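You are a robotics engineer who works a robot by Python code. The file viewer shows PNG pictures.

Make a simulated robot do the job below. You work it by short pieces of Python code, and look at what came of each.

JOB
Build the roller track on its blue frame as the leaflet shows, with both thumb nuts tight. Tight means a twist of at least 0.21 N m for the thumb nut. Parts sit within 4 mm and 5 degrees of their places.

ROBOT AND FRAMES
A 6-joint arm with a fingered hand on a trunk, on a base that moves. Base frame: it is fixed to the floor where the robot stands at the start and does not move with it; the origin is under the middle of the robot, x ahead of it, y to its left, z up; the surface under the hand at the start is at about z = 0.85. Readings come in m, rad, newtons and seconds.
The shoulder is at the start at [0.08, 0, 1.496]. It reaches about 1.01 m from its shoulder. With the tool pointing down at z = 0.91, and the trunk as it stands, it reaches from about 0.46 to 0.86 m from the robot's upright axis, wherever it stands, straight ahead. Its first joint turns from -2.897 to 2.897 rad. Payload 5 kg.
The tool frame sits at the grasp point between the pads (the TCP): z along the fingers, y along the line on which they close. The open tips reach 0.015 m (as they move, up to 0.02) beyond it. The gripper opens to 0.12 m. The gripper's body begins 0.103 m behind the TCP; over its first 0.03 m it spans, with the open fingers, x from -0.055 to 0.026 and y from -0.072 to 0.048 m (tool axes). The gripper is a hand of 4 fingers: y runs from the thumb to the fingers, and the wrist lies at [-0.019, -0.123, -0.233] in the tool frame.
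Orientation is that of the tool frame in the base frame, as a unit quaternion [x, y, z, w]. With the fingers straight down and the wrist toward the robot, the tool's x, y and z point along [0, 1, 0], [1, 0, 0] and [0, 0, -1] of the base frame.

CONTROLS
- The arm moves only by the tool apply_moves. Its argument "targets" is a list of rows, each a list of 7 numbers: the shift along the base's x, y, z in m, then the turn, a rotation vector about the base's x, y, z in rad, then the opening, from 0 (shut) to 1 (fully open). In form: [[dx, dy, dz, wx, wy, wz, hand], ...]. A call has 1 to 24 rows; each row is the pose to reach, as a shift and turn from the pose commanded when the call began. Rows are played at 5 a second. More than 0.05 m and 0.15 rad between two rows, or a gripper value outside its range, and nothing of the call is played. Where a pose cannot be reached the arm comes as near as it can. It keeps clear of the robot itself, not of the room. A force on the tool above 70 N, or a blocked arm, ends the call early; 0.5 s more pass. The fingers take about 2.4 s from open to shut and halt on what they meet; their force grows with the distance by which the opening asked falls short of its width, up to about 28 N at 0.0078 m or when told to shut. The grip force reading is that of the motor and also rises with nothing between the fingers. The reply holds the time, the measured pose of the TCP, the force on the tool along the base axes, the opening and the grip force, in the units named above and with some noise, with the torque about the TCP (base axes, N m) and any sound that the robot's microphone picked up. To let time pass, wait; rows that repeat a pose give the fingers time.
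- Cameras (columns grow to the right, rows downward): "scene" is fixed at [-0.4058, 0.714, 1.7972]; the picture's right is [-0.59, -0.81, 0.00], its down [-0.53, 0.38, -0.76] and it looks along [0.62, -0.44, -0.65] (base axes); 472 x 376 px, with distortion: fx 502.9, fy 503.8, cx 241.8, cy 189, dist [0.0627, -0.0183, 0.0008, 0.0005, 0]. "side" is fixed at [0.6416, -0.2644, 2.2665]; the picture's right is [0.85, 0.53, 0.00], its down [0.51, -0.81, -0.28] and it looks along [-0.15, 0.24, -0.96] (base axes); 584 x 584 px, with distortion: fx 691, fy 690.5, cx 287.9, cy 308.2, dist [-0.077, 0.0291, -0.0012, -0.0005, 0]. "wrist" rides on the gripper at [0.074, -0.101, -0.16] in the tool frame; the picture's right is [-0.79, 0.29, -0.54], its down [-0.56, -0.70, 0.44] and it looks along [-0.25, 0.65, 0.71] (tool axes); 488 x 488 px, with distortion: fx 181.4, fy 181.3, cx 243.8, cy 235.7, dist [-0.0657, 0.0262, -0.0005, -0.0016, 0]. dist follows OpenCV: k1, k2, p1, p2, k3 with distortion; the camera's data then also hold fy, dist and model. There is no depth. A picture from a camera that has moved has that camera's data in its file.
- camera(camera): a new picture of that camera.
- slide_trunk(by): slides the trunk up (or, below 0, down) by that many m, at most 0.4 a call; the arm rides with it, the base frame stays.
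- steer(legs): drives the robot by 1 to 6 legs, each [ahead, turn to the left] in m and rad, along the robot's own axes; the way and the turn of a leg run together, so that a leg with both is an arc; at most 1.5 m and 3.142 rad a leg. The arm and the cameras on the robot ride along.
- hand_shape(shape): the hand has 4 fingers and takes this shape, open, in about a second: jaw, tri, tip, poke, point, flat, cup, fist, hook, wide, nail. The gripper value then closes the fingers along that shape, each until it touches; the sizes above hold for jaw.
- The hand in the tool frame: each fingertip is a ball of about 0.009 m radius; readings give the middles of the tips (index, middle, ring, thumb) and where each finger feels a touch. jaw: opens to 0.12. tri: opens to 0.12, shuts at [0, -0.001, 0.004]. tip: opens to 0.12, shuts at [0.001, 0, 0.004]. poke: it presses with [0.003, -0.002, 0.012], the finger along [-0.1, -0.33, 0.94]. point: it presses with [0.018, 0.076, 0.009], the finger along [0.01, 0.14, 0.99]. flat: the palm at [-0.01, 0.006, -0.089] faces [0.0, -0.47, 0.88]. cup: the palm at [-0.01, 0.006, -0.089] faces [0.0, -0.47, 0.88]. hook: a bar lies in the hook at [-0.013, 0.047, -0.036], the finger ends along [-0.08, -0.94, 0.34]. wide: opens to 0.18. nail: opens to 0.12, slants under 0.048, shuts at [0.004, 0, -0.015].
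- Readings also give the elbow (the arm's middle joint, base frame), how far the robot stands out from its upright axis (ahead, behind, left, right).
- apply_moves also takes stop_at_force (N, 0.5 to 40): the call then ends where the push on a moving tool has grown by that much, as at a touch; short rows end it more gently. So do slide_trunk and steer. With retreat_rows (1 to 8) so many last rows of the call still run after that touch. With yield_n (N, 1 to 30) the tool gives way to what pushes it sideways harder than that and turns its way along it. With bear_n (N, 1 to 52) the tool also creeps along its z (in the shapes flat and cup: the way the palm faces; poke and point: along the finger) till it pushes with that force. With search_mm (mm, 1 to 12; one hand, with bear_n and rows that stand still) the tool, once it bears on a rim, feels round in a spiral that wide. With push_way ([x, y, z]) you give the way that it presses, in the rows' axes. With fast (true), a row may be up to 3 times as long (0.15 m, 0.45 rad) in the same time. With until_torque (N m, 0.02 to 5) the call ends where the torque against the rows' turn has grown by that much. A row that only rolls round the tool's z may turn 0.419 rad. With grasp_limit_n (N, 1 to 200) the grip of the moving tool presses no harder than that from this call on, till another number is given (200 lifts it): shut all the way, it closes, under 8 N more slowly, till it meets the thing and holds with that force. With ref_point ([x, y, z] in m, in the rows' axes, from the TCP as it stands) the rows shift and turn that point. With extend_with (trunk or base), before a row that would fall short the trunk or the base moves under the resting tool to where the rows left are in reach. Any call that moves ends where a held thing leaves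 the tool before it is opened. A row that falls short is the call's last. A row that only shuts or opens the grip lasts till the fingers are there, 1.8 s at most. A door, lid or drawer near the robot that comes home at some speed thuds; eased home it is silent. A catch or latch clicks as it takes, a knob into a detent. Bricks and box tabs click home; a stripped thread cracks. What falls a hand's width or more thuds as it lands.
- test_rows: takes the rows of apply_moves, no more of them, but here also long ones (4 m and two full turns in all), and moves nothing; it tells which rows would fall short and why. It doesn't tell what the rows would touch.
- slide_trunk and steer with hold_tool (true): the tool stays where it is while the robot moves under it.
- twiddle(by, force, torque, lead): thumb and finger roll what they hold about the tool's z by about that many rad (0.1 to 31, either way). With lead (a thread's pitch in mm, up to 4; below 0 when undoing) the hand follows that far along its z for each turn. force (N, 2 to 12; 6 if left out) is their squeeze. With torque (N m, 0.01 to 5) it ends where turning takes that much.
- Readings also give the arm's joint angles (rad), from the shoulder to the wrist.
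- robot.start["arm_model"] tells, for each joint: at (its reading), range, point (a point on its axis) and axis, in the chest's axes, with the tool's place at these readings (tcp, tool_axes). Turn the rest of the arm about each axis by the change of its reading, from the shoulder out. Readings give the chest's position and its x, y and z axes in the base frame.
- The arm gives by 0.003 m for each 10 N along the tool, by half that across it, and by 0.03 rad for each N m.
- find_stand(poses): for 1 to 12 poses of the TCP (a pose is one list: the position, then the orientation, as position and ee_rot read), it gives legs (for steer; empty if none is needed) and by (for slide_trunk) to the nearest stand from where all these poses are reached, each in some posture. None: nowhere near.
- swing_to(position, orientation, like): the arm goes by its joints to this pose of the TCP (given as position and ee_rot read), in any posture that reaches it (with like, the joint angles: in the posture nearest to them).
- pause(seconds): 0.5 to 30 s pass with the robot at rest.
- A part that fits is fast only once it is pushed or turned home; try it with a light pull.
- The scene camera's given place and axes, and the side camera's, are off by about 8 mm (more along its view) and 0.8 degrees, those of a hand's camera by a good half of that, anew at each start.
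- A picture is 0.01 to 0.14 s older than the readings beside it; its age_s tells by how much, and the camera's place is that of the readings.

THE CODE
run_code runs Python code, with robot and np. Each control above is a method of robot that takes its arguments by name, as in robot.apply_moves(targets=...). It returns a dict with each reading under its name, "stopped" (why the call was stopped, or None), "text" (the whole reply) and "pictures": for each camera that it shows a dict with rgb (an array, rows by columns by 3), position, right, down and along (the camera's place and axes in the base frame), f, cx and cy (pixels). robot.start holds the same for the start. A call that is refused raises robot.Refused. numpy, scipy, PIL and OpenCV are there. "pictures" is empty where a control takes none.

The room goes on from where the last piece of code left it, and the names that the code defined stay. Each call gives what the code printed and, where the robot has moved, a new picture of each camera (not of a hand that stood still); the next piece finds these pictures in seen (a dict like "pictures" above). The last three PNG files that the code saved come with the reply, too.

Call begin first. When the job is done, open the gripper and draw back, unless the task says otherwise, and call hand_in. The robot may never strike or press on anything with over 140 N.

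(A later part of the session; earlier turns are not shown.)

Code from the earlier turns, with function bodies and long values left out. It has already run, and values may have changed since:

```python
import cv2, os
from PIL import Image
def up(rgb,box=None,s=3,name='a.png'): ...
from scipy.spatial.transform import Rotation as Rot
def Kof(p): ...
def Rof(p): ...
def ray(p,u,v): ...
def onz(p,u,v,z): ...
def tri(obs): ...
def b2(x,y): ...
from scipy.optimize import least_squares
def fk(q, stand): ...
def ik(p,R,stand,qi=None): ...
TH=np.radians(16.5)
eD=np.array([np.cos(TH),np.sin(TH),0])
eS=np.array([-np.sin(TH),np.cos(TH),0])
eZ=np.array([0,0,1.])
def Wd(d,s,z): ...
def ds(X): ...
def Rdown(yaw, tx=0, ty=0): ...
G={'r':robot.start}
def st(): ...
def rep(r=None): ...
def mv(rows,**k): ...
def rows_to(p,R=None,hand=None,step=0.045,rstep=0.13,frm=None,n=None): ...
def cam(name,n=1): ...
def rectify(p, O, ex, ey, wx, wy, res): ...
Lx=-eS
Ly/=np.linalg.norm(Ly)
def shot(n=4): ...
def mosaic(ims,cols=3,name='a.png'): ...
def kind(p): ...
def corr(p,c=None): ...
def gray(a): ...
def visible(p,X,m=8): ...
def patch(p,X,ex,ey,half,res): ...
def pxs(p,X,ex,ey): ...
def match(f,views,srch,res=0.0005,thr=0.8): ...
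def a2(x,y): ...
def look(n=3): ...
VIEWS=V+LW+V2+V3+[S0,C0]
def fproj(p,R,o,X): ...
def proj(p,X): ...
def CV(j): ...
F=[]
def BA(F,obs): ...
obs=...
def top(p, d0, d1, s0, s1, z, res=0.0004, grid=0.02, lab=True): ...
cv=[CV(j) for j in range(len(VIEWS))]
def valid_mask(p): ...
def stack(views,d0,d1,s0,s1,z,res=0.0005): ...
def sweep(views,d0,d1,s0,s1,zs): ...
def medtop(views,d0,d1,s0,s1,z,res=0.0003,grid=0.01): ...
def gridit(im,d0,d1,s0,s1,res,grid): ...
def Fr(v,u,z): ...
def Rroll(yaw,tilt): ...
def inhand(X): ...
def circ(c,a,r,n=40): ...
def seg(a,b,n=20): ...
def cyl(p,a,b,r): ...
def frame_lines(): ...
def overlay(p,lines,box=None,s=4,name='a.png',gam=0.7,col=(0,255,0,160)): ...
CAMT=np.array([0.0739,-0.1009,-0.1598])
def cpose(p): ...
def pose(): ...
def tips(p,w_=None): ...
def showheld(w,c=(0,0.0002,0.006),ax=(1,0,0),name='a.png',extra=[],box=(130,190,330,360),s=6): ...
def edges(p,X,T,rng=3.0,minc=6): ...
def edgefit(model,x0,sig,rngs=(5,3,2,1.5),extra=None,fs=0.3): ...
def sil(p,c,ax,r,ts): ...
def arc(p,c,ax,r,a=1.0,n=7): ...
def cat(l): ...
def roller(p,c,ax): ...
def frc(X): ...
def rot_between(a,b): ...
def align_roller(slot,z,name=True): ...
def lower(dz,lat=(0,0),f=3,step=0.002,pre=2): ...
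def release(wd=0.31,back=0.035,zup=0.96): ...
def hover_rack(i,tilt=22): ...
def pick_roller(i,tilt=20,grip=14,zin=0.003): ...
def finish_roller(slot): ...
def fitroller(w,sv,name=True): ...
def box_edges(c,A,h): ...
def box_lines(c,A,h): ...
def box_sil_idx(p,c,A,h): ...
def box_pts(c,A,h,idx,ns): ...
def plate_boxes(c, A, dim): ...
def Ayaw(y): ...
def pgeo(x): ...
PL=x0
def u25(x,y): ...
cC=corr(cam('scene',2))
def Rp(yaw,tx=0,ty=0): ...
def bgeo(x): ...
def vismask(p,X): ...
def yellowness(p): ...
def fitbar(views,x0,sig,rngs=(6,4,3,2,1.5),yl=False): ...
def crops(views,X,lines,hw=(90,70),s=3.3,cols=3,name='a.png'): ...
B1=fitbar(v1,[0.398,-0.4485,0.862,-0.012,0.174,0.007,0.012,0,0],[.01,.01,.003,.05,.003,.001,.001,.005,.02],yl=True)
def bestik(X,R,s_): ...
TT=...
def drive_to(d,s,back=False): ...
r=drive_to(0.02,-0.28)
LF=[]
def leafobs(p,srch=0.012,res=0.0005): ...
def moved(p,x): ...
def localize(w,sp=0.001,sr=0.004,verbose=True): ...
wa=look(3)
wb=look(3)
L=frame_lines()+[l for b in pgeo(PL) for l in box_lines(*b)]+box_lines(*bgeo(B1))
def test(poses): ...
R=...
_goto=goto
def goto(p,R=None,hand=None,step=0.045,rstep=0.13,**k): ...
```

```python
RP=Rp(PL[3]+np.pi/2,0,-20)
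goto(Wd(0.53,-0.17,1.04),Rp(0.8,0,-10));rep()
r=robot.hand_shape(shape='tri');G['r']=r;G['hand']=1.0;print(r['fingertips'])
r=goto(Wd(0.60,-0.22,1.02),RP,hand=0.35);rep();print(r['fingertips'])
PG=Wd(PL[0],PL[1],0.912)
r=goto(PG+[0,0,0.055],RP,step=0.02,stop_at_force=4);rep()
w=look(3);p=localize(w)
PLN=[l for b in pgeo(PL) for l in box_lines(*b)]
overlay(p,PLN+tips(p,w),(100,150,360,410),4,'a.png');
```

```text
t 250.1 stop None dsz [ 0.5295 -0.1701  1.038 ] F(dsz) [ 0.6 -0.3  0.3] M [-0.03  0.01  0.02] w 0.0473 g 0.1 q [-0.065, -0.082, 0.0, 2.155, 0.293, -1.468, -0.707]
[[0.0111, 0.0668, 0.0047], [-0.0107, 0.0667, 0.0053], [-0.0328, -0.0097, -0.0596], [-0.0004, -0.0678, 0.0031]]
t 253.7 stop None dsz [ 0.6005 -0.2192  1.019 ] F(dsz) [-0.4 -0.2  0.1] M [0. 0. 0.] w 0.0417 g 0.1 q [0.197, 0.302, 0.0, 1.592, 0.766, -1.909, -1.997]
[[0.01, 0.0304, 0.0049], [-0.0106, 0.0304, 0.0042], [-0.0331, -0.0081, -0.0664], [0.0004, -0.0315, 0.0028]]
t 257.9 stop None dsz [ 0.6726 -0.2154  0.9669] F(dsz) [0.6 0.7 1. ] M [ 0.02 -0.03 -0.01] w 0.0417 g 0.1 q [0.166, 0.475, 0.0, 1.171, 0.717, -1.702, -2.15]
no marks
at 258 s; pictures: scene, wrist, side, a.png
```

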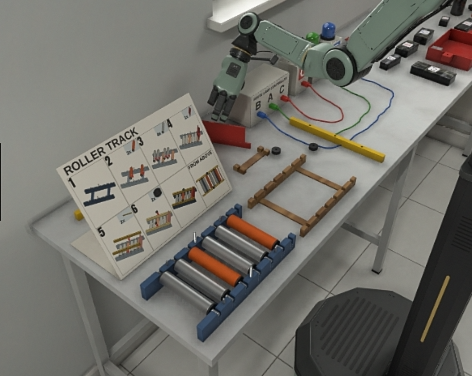

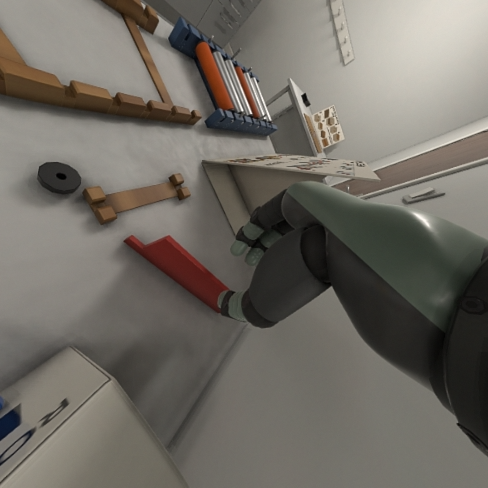

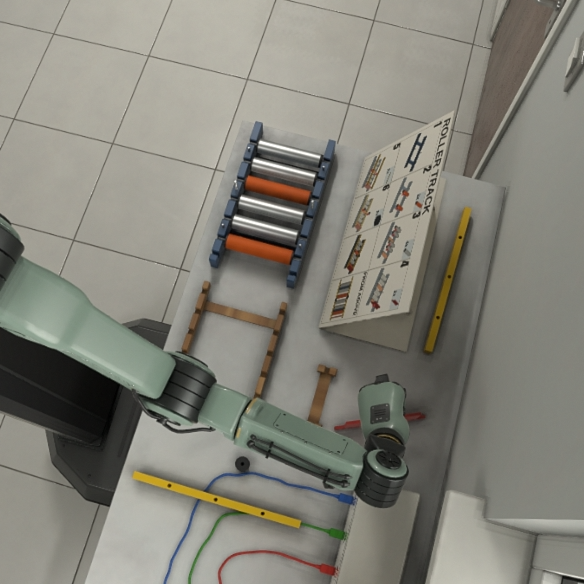

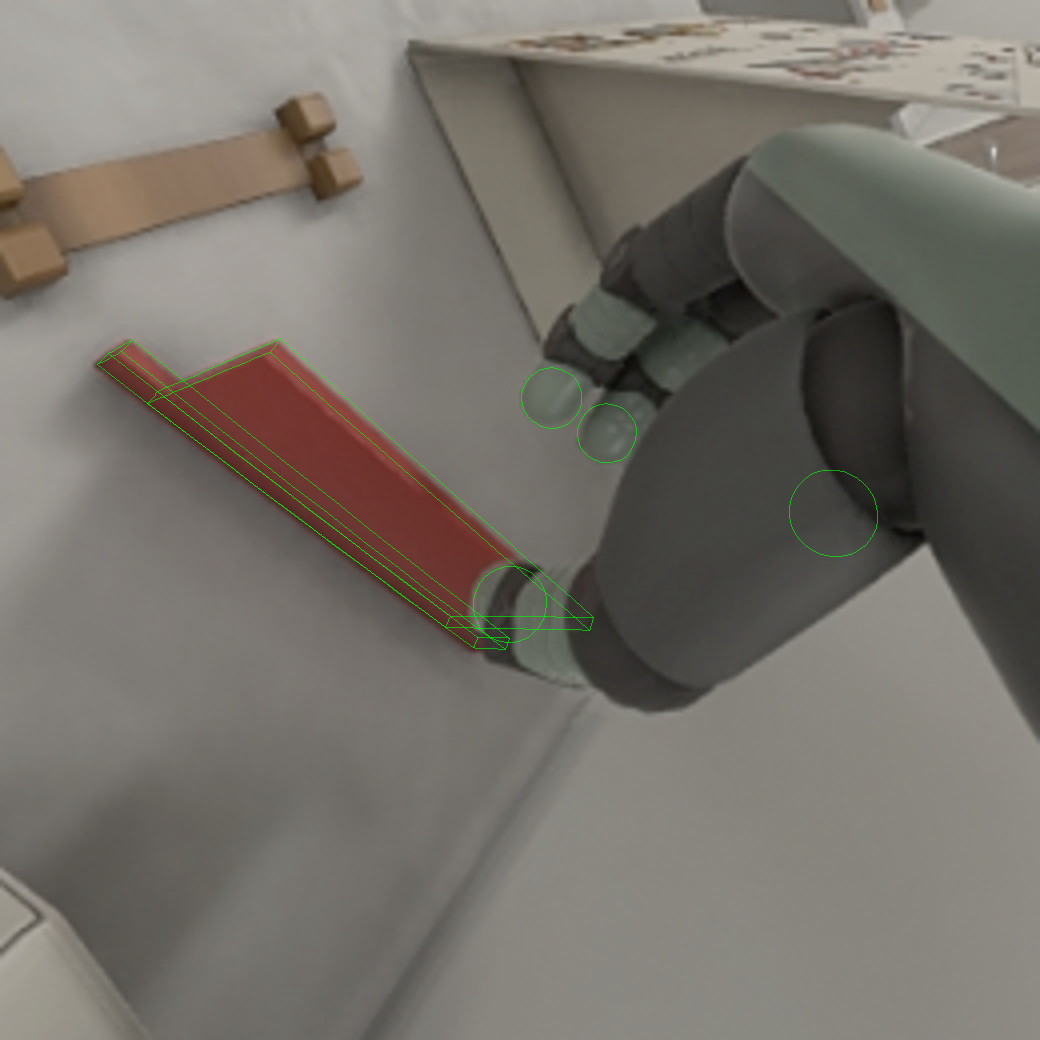

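```python
r=goto(PG,RP,step=0.006,stop_at_force=3);rep()
def redness(p):
    a=p['rgb'].astype(float);y=np.clip((a[...,0]-a[...,1]-6),0,None)*np.clip((0.62-a[...,1]/(a[...,0]+1))*12+1,0,1)*np.clip(1-(a[...,1]-a[...,2]-10)/12,0,1)
    q=dict(p);q['rgb']=np.repeat(np.clip(y*3,0,255)[...,None],3,-1);return q
def fitplate(views,c0,A0,sig=(.002,.002,.002,.02,.02,.02),rngs=(4,3,2,1.5),keep=None):
    def geo(x): return c0+A0@x[:3],A0@Rot.from_rotvec(x[3:]).as_matrix()
    def pts(p,ix,x):
        B=plate_boxes(*geo(x),PL[4:9]);return cat(box_pts(*B[0],ix[0],(16,1,2))+box_pts(*B[1],ix[1],(16,1,6)))
    IDX=[[box_sil_idx(p,*b) for b in plate_boxes(c0,A0,PL[4:9])] for p in views];MK=[]
    for p,ix in zip(views,IDX):
        X,T=pts(p,ix,np.zeros(6));l=(X-c0)@A0
        m=~((abs(l[:,0])<PL[5]+1e-4)&(l[:,2]>1e-4)&(l[:,2]<PL[6]+1e-4))
        if keep: m&=keep(p,X,l)
        MK.append(m)
    def model(x):
        o=[]
        for p,ix,m in zip(views,IDX,MK):
            X,T=pts(p,ix,x);o.append((p,X[m],T[m]))
        return o
    x,e=edgefit(model,np.zeros(6),np.array(sig),rngs);print('plate dx',x,'res',round(e,2));return geo(x)
HM2=np.zeros((488,488),np.uint8);cv2.fillPoly(HM2,[np.array([[215,290],[240,275],[228,250],[245,215],[285,180],[310,175],[400,195],[488,222],[488,470],[425,390],[330,300],[265,330],[218,318]])],1)
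def keepw(p,X,l):
    if kind(p)!='wrist': return abs(l[:,0])>0.035
    uv=proj(p,X);return HM2[np.clip(uv[:,1],0,487).astype(int),np.clip(uv[:,0],0,487).astype(int)]==0
w=look(3);p=corr(w)
c,A=fitplate([p],Wd(*PL[:3]),Ayaw(PL[3]),sig=(.001,.001,.001,.003,.003,.004),keep=keepw)
P_,R=cpose(w);print('plate in hand',R.T@(c+A[:,2]*0.058-P_),R.T@A)
overlay(p,[l for b in plate_boxes(c,A,PL[4:9]) for l in box_lines(*b)]+tips(p,w),(100,150,360,410),4,'a.png');
```

```text
t 261.6 stop None dsz [ 0.6713 -0.2187  0.9139] F(dsz) [-0.4  0.  -0.1] M [-0.01  0.    0.01] w 0.0417 g 0.1 q [0.171, 0.494, 0.0, 0.979, 0.717, -1.576, -2.267]
plate dx [-0.     -0.0031 -0.     -0.0002  0.0004 -0.0012] res 0.08
plate in hand [ 0.0001 -0.0025  0.0041] [[-0.9394 -0.0001 -0.3428]
 [-0.0011  1.      0.0027]
 [ 0.3428  0.003  -0.9394]]
at 262 s; pictures: scene, wrist, side, a.png
```

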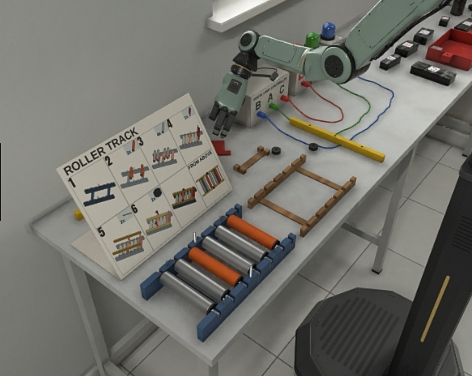

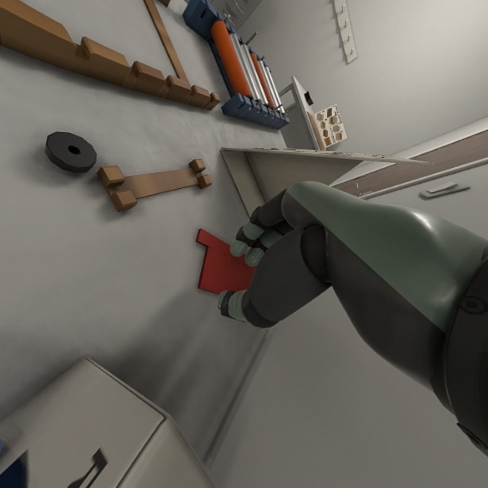

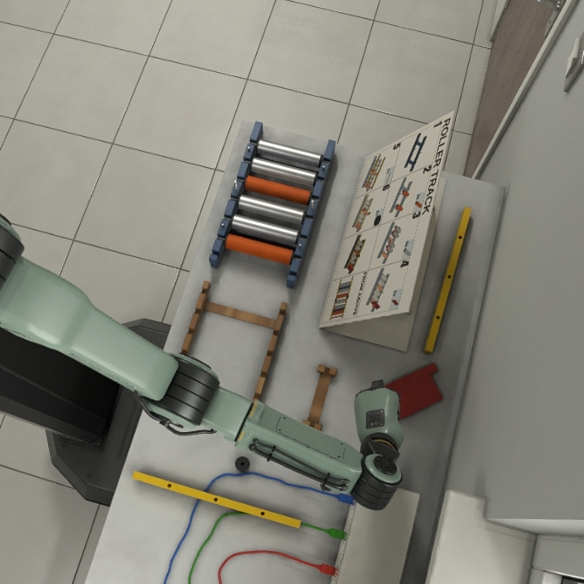

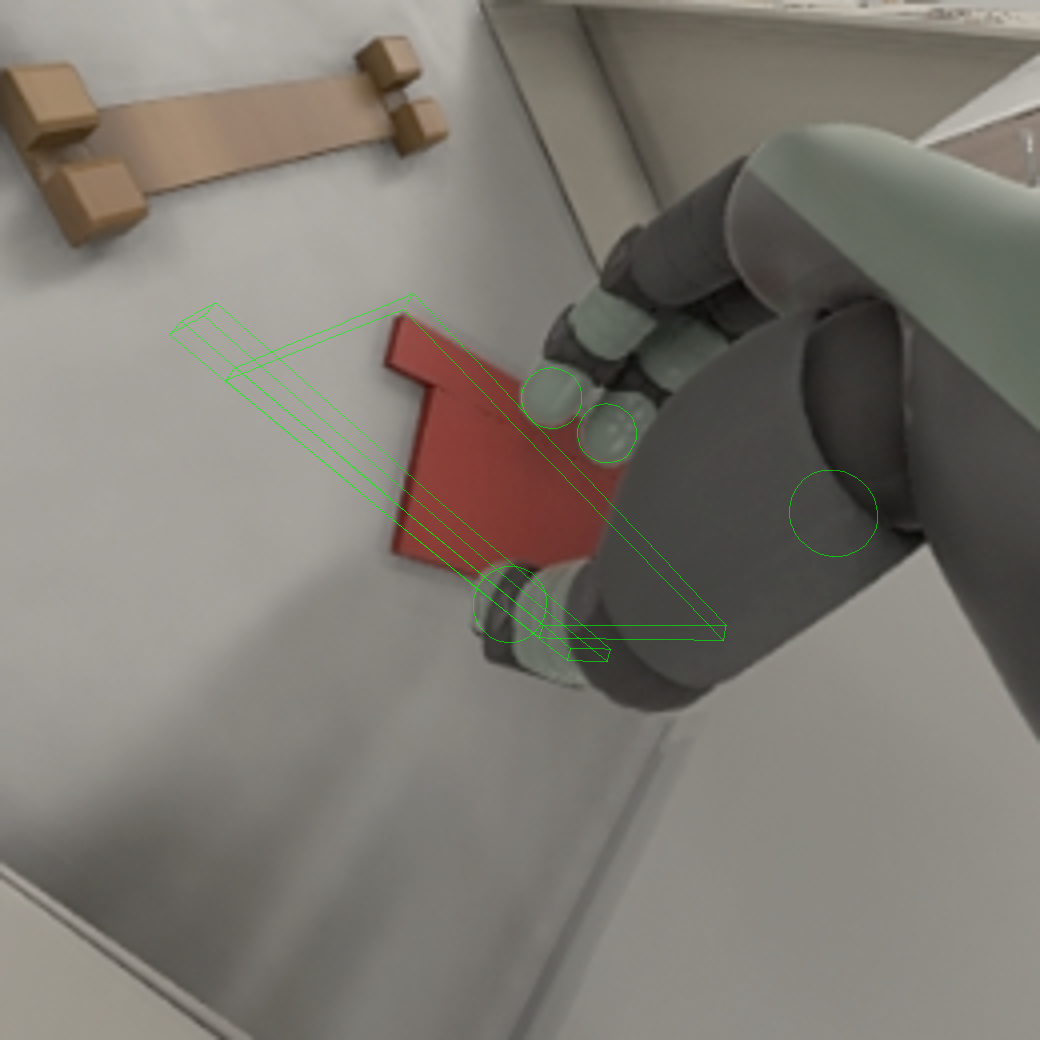

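```python
print(G['r']['text'])
p,R=pose();goto(p+[0,0,0.06],None,step=0.02);rep()
wq1=look(3)
goto(Wd(0.60,-0.22,1.02),Rp(1.0,0,-10));wq2=look(3)
goto(Wd(0.60,-0.30,1.02),Rp(0.0,0,0));wq3=look(3);rep()
S2=cam('side',4)
mosaic([overlay(corr(v),[],None,1.6,None) for v in (wq1,wq2,wq3)],3,'a.png')
Image.fromarray(top(corr(S2),0.48,0.86,-0.42,0.02,0.855)).save('b.png')
```

```text
clock: 262.1
position: [0.7061, -0.0189, 0.914]
ee_rot: [-0.33, 0.928, 0.059, 0.164]
contact_force: [0.1, 0.2, -0.2]
mean force: [0.17, 0.04, -0.21]
moment: [0.03, 0.0, 0.0]
width: 0.0417
grip_force: 0.0
shape: tri
fingertips: [[0.01, 0.0304, 0.0049], [-0.0106, 0.0304, 0.0042], [-0.0331, -0.0081, -0.0664], [0.0004, -0.0315, 0.0028]]
joint angles: [0.171, 0.494, 0.0, 0.979, 0.717, -1.576, -2.267]
elbow: [0.4049, -0.2001, 1.2131]
trunk travel left (down, up): [-0.83, 0.01]
robot x, y, heading: [0.1023, -0.2516, 0.309]
stands out: [0.683, 0.296, 0.338, 0.338]
chest position: [0.1042, -0.2543, 1.5512]
chest axes: [[0.9521, 0.3059, 0.0], [-0.3059, 0.9521, 0.0], [0.0, 0.0, 1.0]]
t 263.1 stop None dsz [ 0.6719 -0.2177  0.9734] F(dsz) [-0.9 -0.5  0.5] M [-0.02  0.03  0.01] w 0.0417 g 0.1 q [0.171, 0.471, 0.0, 1.192, 0.726, -1.719, -2.142]
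t 268.7 stop None dsz [ 0.5996 -0.3002  1.0197] F(dsz) [-0.3  0.7  0.1] M [0.02 0.   0.02] w 0.0419 g 0.1 q [0.154, 0.021, 0.0, 1.986, 0.084, -1.363, -0.124]
at 269 s; pictures: scene, wrist, side, b.png
```

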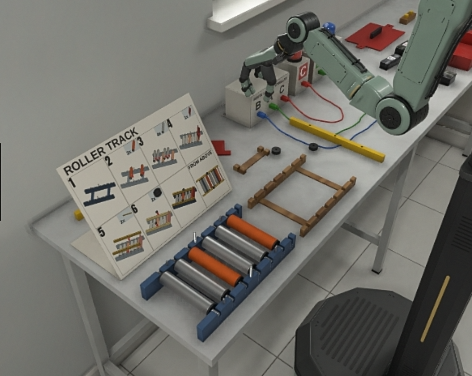

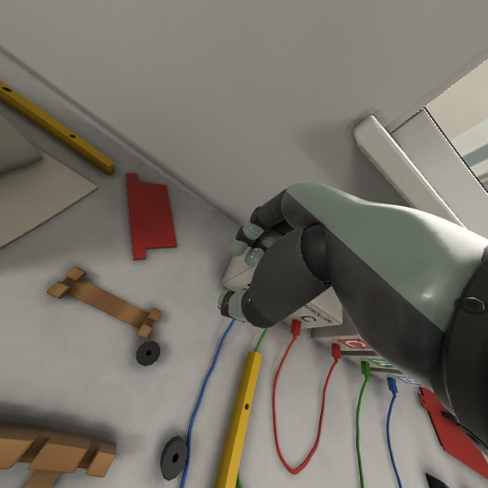

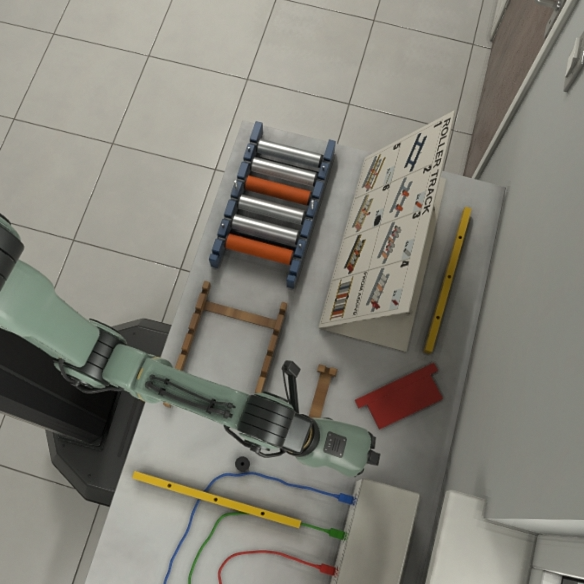

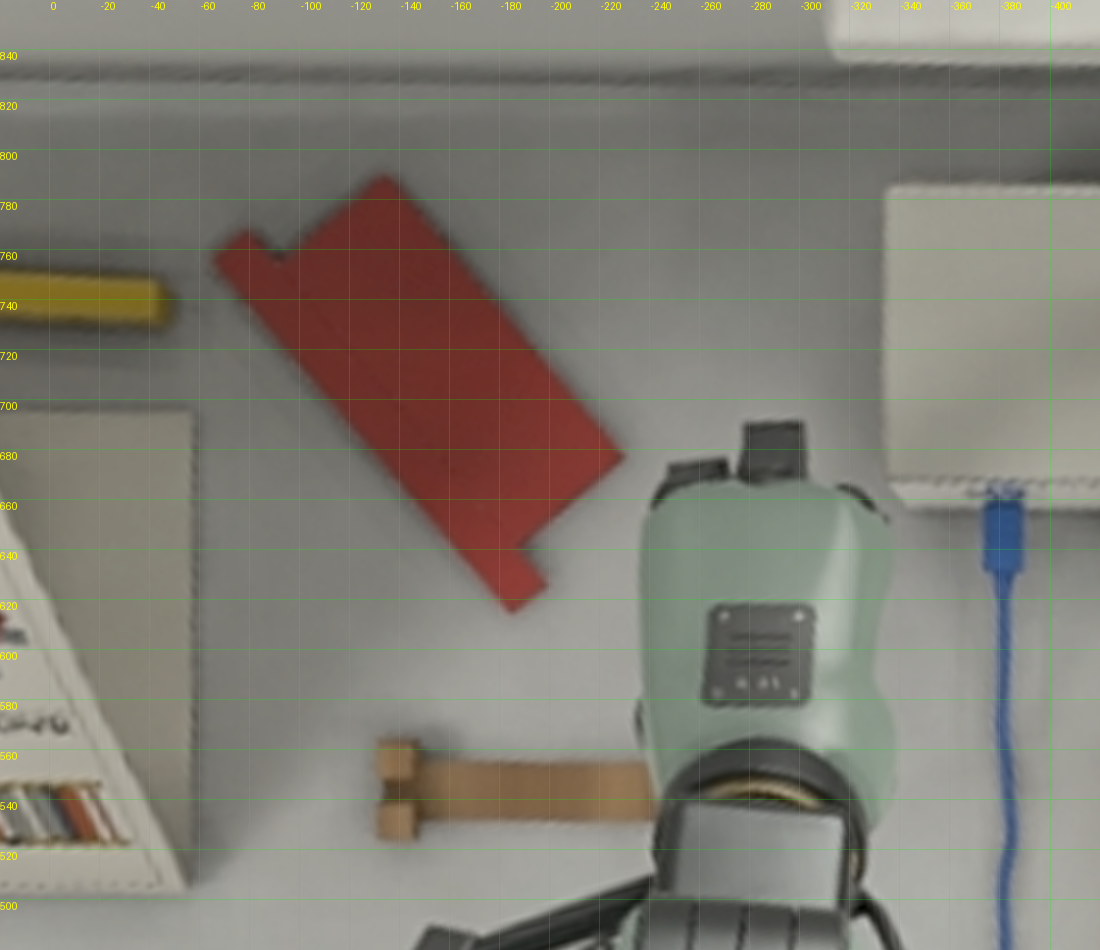

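```python
def flat_pose(d,s,ang):
    # ang: direction of the plate's 'up' on the table; d,s: middle of bottom edge
    upv=np.cos(ang)*eD+np.sin(ang)*eS;al=np.cross(eZ,upv);return Wd(d,s,0.8535),np.array([al,np.cross(upv,al),upv]).T
def fitflat(views,c0,A0,sig=(.004,.0005,.004,.002,.05,.002),rngs=(6,4,3,2,1.5),keep=None):
    for i in range(2): c0,A0=fitplate([redness(v) for v in views],c0,A0,sig,rngs if i==0 else rngs[-3:],keep=keep or (lambda p,X,l:vismask(p,X)))
    print('bottom mid',ds(c0),'up deg',np.degrees(np.arctan2(A0[:,2]@eS,A0[:,2]@eD)));return c0,A0
PC,PA=fitflat([corr(S2),corr(wq3)],*flat_pose(0.685,-0.125,np.radians(-49.8)))
def plines(c,A): return [l for b in plate_boxes(c,A,PL[4:9]) for l in box_lines(*b)]
crops([corr(S2),corr(wq3)],PC+PA[:,2]*0.038,plines(PC,PA),(70,70),5,2)
mid=PC+PA[:,2]*0.038
R=Rp(np.radians(65),-1.5,0)
print(test([(mid+[0,0,0.1],R),(mid+[0,0,0.015],R),(Wd(0.68,-0.21,0.869),R),(Wd(0.68,-0.21,0.869),Rp(-0.1))]))
goto(Wd(0.62,-0.22,1.02),Rp(0.6),hand=0.28);goto(mid+[0,0,0.1],R);goto(mid+[0,0,0.035],R,step=0.02);rep();print(G['r']['fingertips'])
```

```text
plate dx [ 0.002  -0.0027 -0.0008  0.0001  0.0016  0.0227] res 0.12
plate dx [ 0.     -0.0001  0.      0.     -0.      0.0002] res 0.12
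bottom mid [ 0.6861 -0.123   0.8507] up deg -49.71056918369182
every row is in reach
fingertips at the last pose, as now bent (base frame): [[0.739, 0.008, 0.863], [0.743, -0.014, 0.864], [0.71, -0.042, 0.934], [0.681, -0.014, 0.866]]
t 272.8 stop None dsz [ 0.7116 -0.1525  0.884 ] F(dsz) [ 0.7 -0.2 -0.3] M [0.01 0.04 0.  ] w 0.0351 g 0.1 q [0.035, 0.538, 0.0, 0.829, 0.674, -1.147, -1.363]
[[0.0109, 0.0257, 0.0052], [-0.0115, 0.0247, 0.0043], [-0.0328, -0.0092, -0.065], [-0.0002, -0.0271, 0.0028]]
at 273 s; pictures: scene, wrist, side, a.png
```

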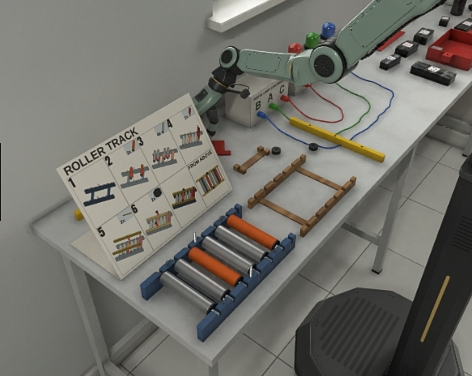

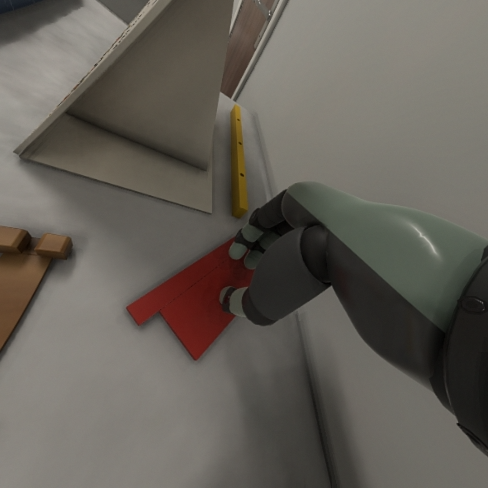

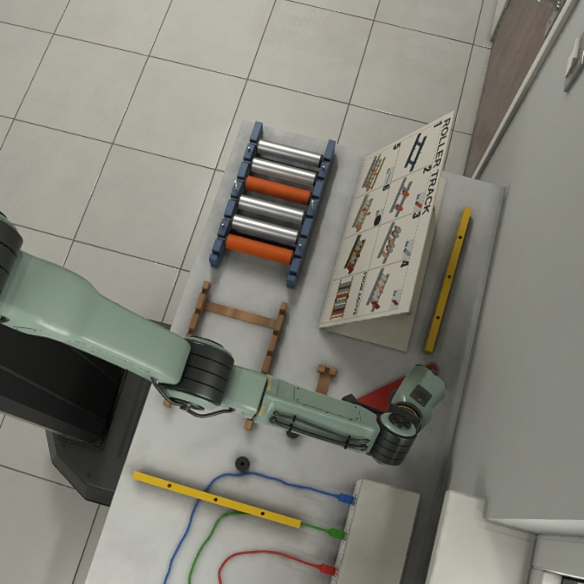

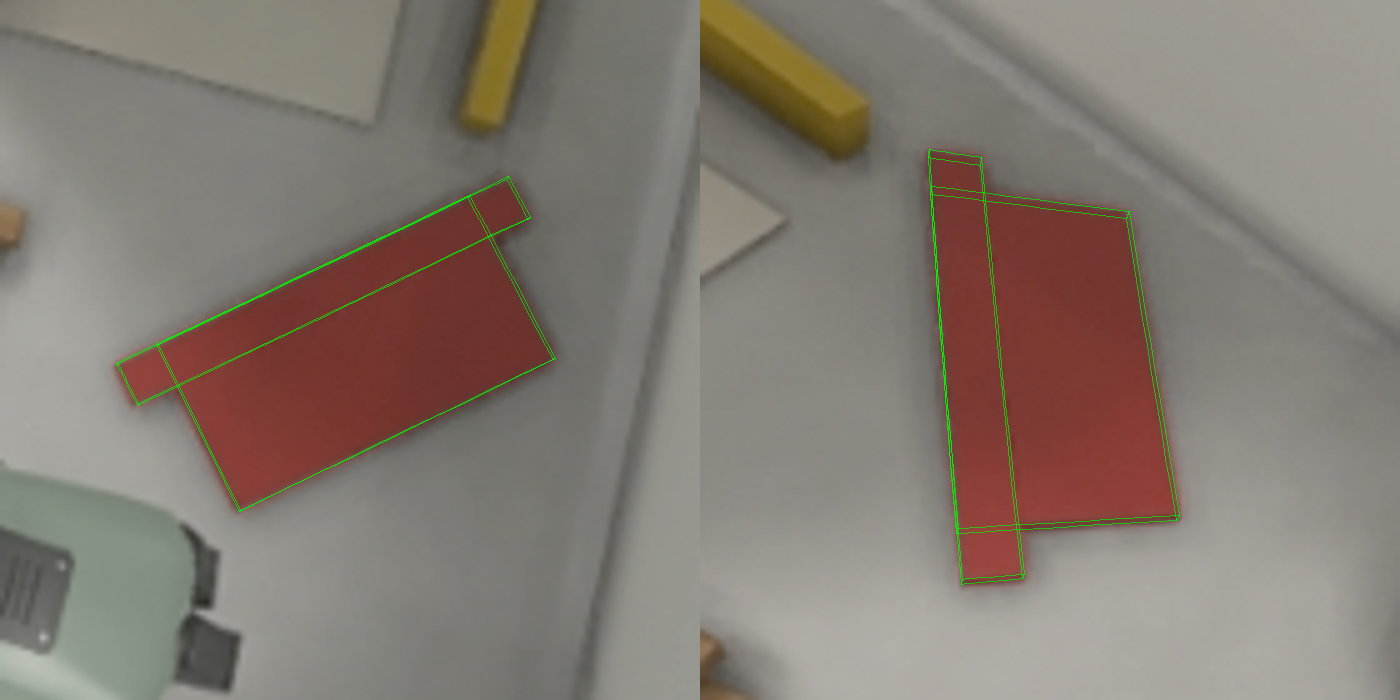

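```python
r=lower(0.024,f=3,step=0.002);print(r['text'])
p,R=pose();dv=Wd(0.68,-0.21,0)-p;dv[2]=0;h=G['hand']
r=mv([[0,0,0,0,0,0,h]]*3+[np.r_[dv*(i+1)/10,0,0,0,h] for i in range(10)],bear_n=6);print(r['text']);rep()
```

```text
t 274.9 stop stopped in row 8: the force on the tool changed by as much as was asked; the commanded pose now lies on the row's line, as far along as the tool got dsz [ 0.7104 -0.1539  0.8723] F(dsz) [ 0.7 -0.1  0.2] M [-0.01  0.03  0.01] w 0.0354 g 0.1 q [0.035, 0.553, 0.0, 0.763, 0.688, -1.105, -1.398]
clock: 274.9
position: [0.7249, 0.0542, 0.8723]
ee_rot: [0.075, 0.997, 0.014, 0.003]
contact_force: [0.7, 0.1, 0.2]
moment: [-0.02, 0.03, 0.01]
width: 0.0354
grip_force: 0.1
shape: tri
fingertips: [[0.0109, 0.0257, 0.0052], [-0.0115, 0.0247, 0.0043], [-0.0328, -0.0092, -0.065], [-0.0002, -0.0271, 0.0028]]
touch: [-, -, -, [0.0053, -0.0316, 0.0155]]
joint angles: [0.035, 0.553, 0.0, 0.763, 0.688, -1.105, -1.398]
elbow: [0.4187, -0.164, 1.2258]
joints allow a turn about the tool's z of: [2.443, -0.175]
trunk travel left (down, up): [-0.83, 0.01]
robot x, y, heading: [0.1023, -0.2516, 0.309]
stands out: [0.753, 0.296, 0.338, 0.338]
chest position: [0.1038, -0.2548, 1.5505]
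chest axes: [[0.9521, 0.3059, 0.0], [-0.3059, 0.9521, 0.0], [0.0, 0.0, 1.0]]
stopped in row 8: the force on the tool changed by as much as was asked; the commanded pose now lies on the row's line, as far along as the tool got
clock: 278.0
position: [0.7136, -0.0068, 0.8706]
ee_rot: [0.076, 0.997, 0.017, 0.003]
contact_force: [0.8, 0.2, 3.9]
moment: [0.12, 0.05, -0.05]
width: 0.0358
grip_force: 0.1
shape: tri
fingertips: [[0.011, 0.0269, 0.0049], [-0.0115, 0.0247, 0.0043], [-0.0328, -0.0092, -0.065], [0.0, -0.0279, 0.0025]]
touch: [[0.0159, 0.0285, 0.0149], -, -, -]
joint angles: [0.14, 0.452, 0.0, 0.925, 0.688, -1.215, -1.442]
elbow: [0.3914, -0.1942, 1.2015]
joints allow a turn about the tool's z of: [2.793, -0.349]
trunk travel left (down, up): [-0.83, 0.01]
robot x, y, heading: [0.1023, -0.2516, 0.309]
stands out: [0.722, 0.296, 0.338, 0.338]
chest position: [0.1034, -0.2549, 1.5505]
chest axes: [[0.9521, 0.3058, 0.0003], [-0.3058, 0.9521, 0.0], [-0.0003, -0.0001, 1.0]]
t 278.0 stop None dsz [ 0.6823 -0.2092  0.8706] F(dsz) [ 0.8 -0.   3.9] M [ 0.13  0.01 -0.05] w 0.0358 g 0.1 q [0.14, 0.452, 0.0, 0.925, 0.688, -1.215, -1.442]
at 278 s; pictures: scene, wrist, side
```

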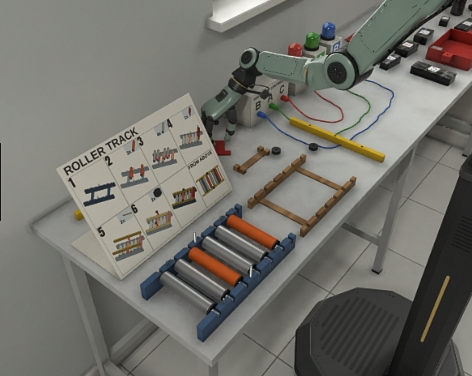

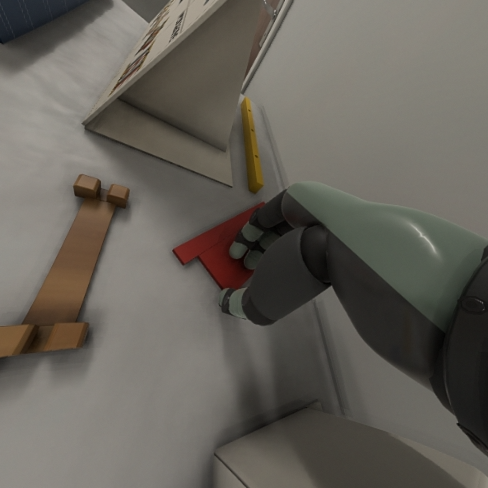

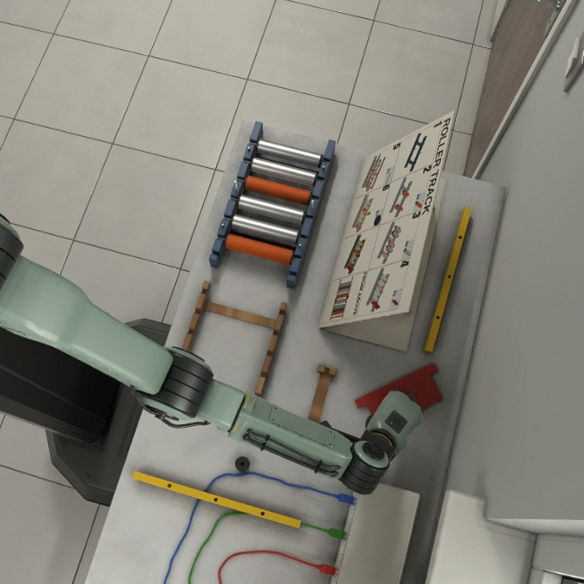

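```python
p,R=pose();goto(p+[0,0,0.06],None,step=0.02);goto(Wd(0.60,-0.2,1.0),Rp(0.2));rep()
ims=[]
for sh,h in (('nail',0.2),('nail',0.0),('tri',0.4),('flat',1.0)):
    r=robot.hand_shape(shape=sh);G['r']=r;G['hand']=1.0
    if h<1: r=mv([[0,0,0,0,0,0,h]]*3,grasp_limit_n=5)
    print(sh,h,r['width'],r['fingertips'])
    c_=corr(cam('scene',3));uv=proj(c_,pose()[0]+[0,0,0.04])[0].astype(int)
    ims.append(overlay(c_,[],(uv[0]-50,uv[1]-50,uv[0]+50,uv[1]+50),7,None))
    ims.append(overlay(corr(cam('wrist',2)),[],(180,180,340,340),4.375,None))
mosaic(ims[0::2]+ims[1::2],4)
```

```text
t 281.1 stop None dsz [ 0.6008 -0.2015  0.9993] F(dsz) [0.9 0.9 0.2] M [-0.01 -0.02 -0.01] w 0.0355 g 0.1 q [-0.051, 0.019, 0.0, 1.925, 0.077, -1.299, -0.12]
nail 0.2 0.0236 [[0.0043, 0.0212, -0.0141], [-0.0126, -0.0039, -0.0564], [-0.0328, -0.0092, -0.065], [0.0035, -0.0225, -0.016]]
nail 0.0 0.0001 [[0.007, 0.0051, -0.0156], [-0.0118, -0.0037, -0.0609], [-0.0335, -0.0075, -0.0708], [0.0032, -0.0097, -0.0176]]
tri 0.4 0.048 [[0.0113, 0.0336, 0.0051], [-0.0113, 0.0323, 0.0053], [-0.0333, -0.0079, -0.0656], [-0.0002, -0.0336, 0.0039]]
flat 1.0 0.1148 [[0.0137, 0.1112, -0.025], [-0.0131, 0.1206, -0.0163], [-0.0409, 0.1089, -0.0204], [0.0549, 0.0636, -0.0554]]
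at 295 s; pictures: scene, wrist, side
```

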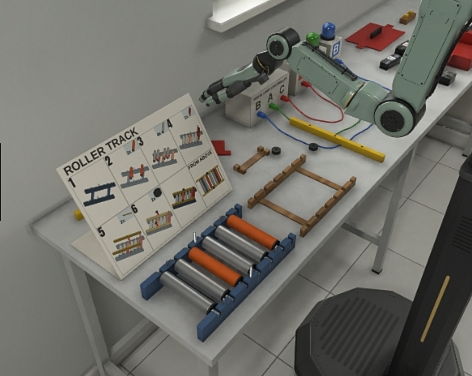

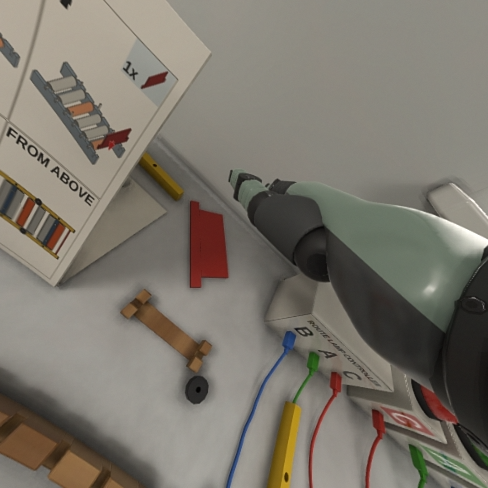

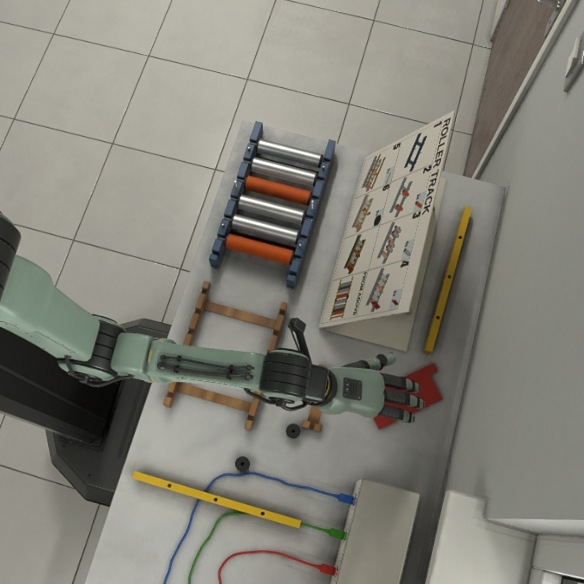

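```python
mosaic([ims[i] for i in (0,2,1,3)],2,'a.png');mosaic([ims[i] for i in (4,6,5,7)],2,'b.png')
```

```text
at 295 s; pictures: a.png, b.png
```

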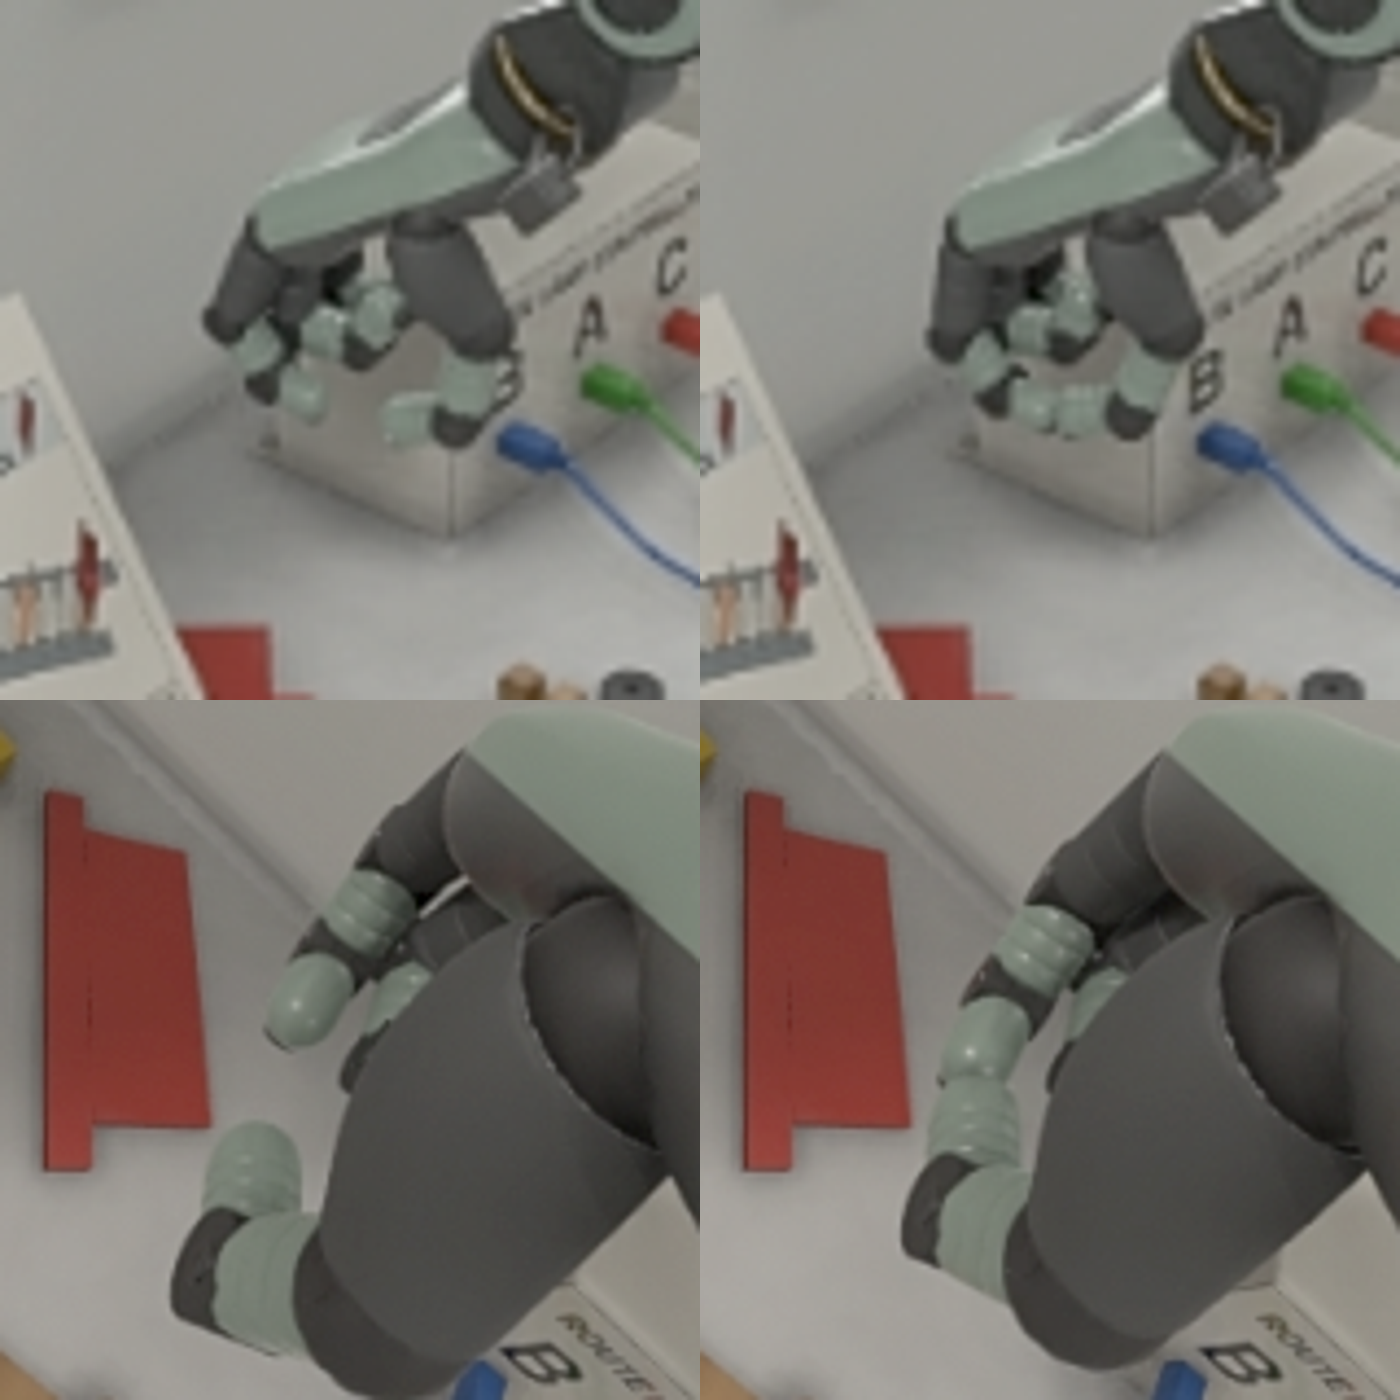

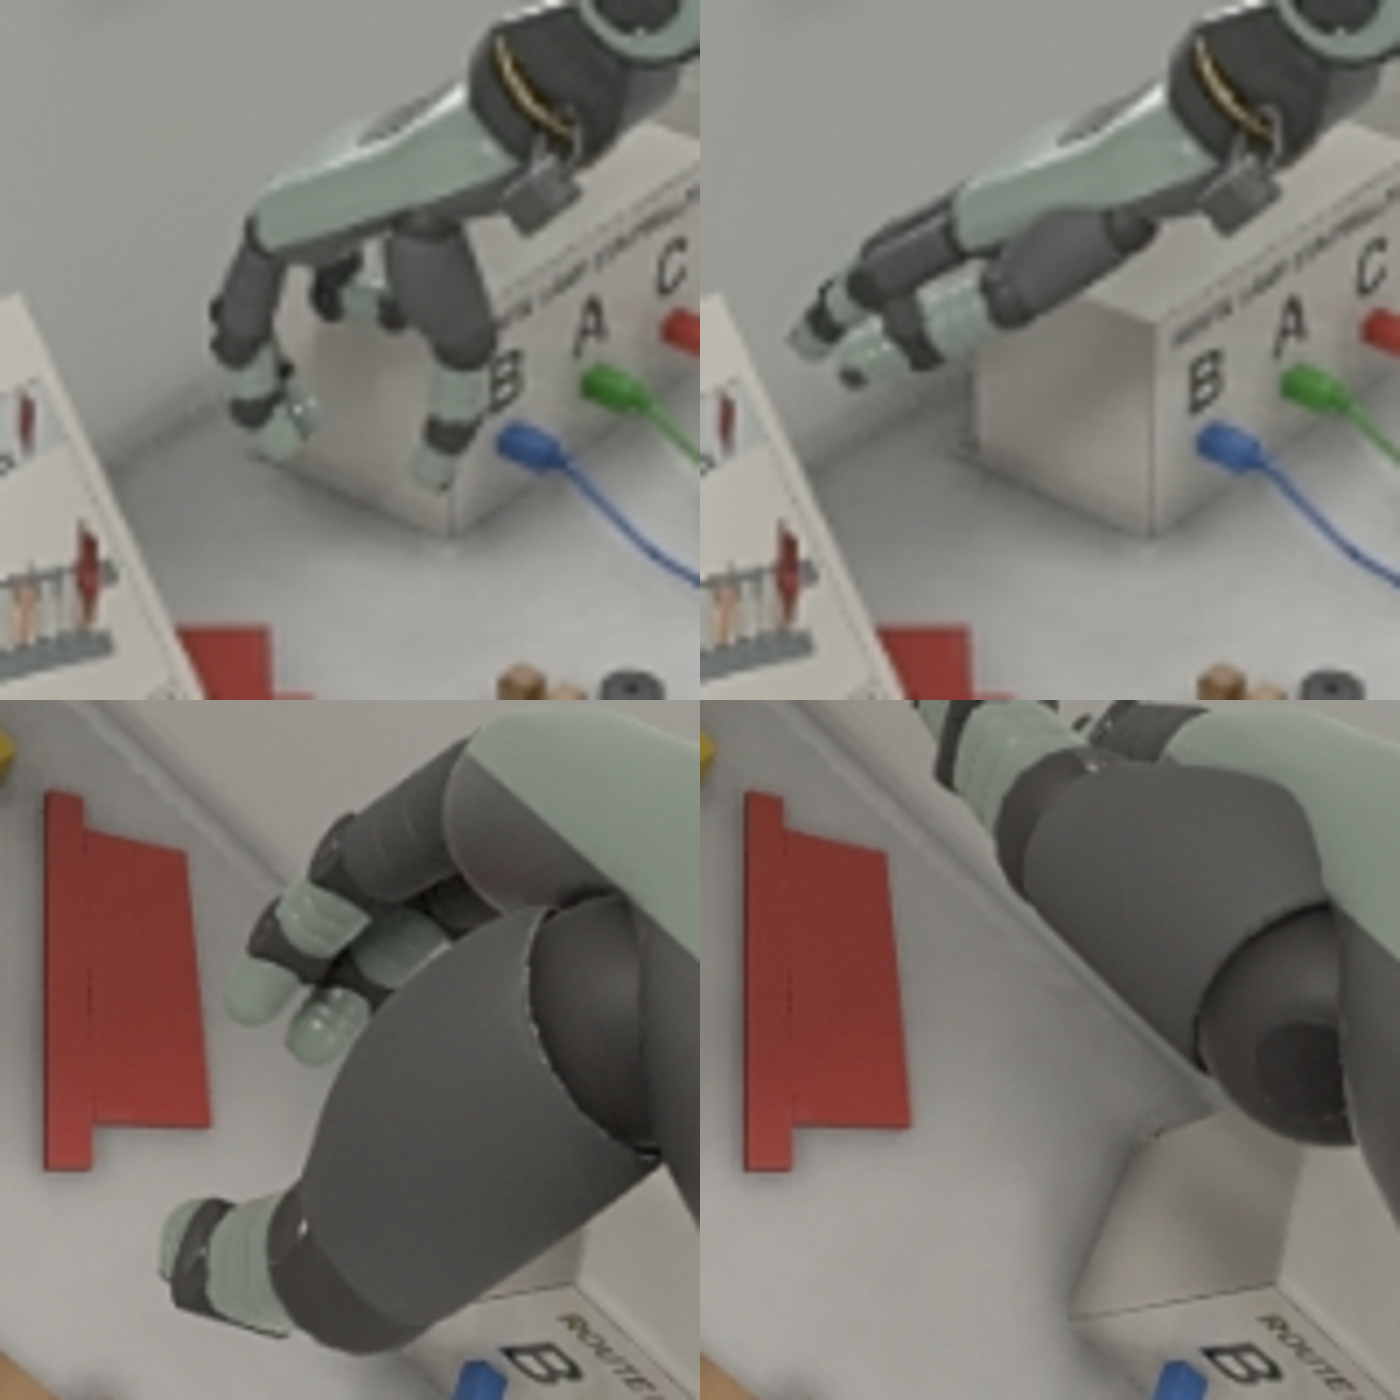

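```python
ft=np.array(G['r']['fingertips']);TIP=ft[1].copy()
for ty in(-5,0,5): print(ty,(ft-TIP)@Rp(0,-10,ty).T[:,2])
ty=min((-5,0,5),key=lambda t:abs(((ft[0]-ft[2])@Rp(0,-10,t).T)[2]))
R=Rp(np.radians(12),-10,ty);X=np.r_[(PC+PA[:,2]*0.036)[:2],0.865]+Wd(0.004,0,0)
def chk(P_,R):
    print('cam',ds(P_+R@CAMT),'wrist',ds(P_+R@[-0.019,-0.123,-0.233]),'thumb',ds(P_+R@np.array(G['r']['fingertips'][3])))
chk(X-R@TIP,R);print(test([(X-R@TIP+[0,0,0.05],R),(X-R@TIP,R),(X-R@TIP+Wd(-0.05,-0.04,0),R)]))
goto(X-R@TIP+[0,0,0.06],R,hand=1.0);goto(X-R@TIP+[0,0,0.015],R,step=0.01,stop_at_force=3)
r=lower(0.024,f=3);print(r['text'])
```

```text
-5 [0.0046 0.     0.0044 0.0226]
0 [0.0069 0.     0.002  0.0286]
5 [ 0.0092  0.     -0.0004  0.0343]
cam [ 0.4564 -0.1037  0.9599] wrist [ 0.4392 -0.1955  1.0358] thumb [ 0.638  -0.0938  0.8876]
every row is in reach
fingertips at the last pose, as now bent (base frame): [[0.668, 0.024, 0.869], [0.69, 0.005, 0.865], [0.692, -0.026, 0.869], [0.602, 0.038, 0.887]]
t 300.9 stop None dsz [ 0.5962 -0.1629  0.8176] F(dsz) [0.3 0.1 0.3] M [-0.02 -0.02  0.01] w 0.1148 g 0.0 q [-0.202, -0.052, 0.0, 1.391, -0.159, -0.52, 0.094]
clock: 300.9
position: [0.6179, 0.0131, 0.8176]
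ee_rot: [0.51, 0.854, 0.054, 0.083]
contact_force: [0.3, 0.2, 0.3]
moment: [-0.01, -0.02, 0.01]
width: 0.1148
grip_force: 0.0
shape: flat
fingertips: [[0.0144, 0.1144, -0.0295], [-0.0124, 0.1266, -0.0243], [-0.0424, 0.1175, -0.0288], [0.0491, 0.0675, -0.056]]
joint angles: [-0.202, -0.052, 0.0, 1.391, -0.159, -0.52, 0.094]
elbow: [0.1973, -0.2248, 1.1398]
joints allow a turn about the tool's z of: [0.0, 0.0]
trunk travel left (down, up): [-0.83, 0.01]
robot x, y, heading: [0.1023, -0.2516, 0.309]
stands out: [0.706, 0.296, 0.338, 0.338]
chest position: [0.1039, -0.2547, 1.5505]
chest axes: [[0.9521, 0.3059, 0.0], [-0.3059, 0.9521, 0.0], [0.0, 0.0, 1.0]]
at 301 s; pictures: scene, wrist, side
```

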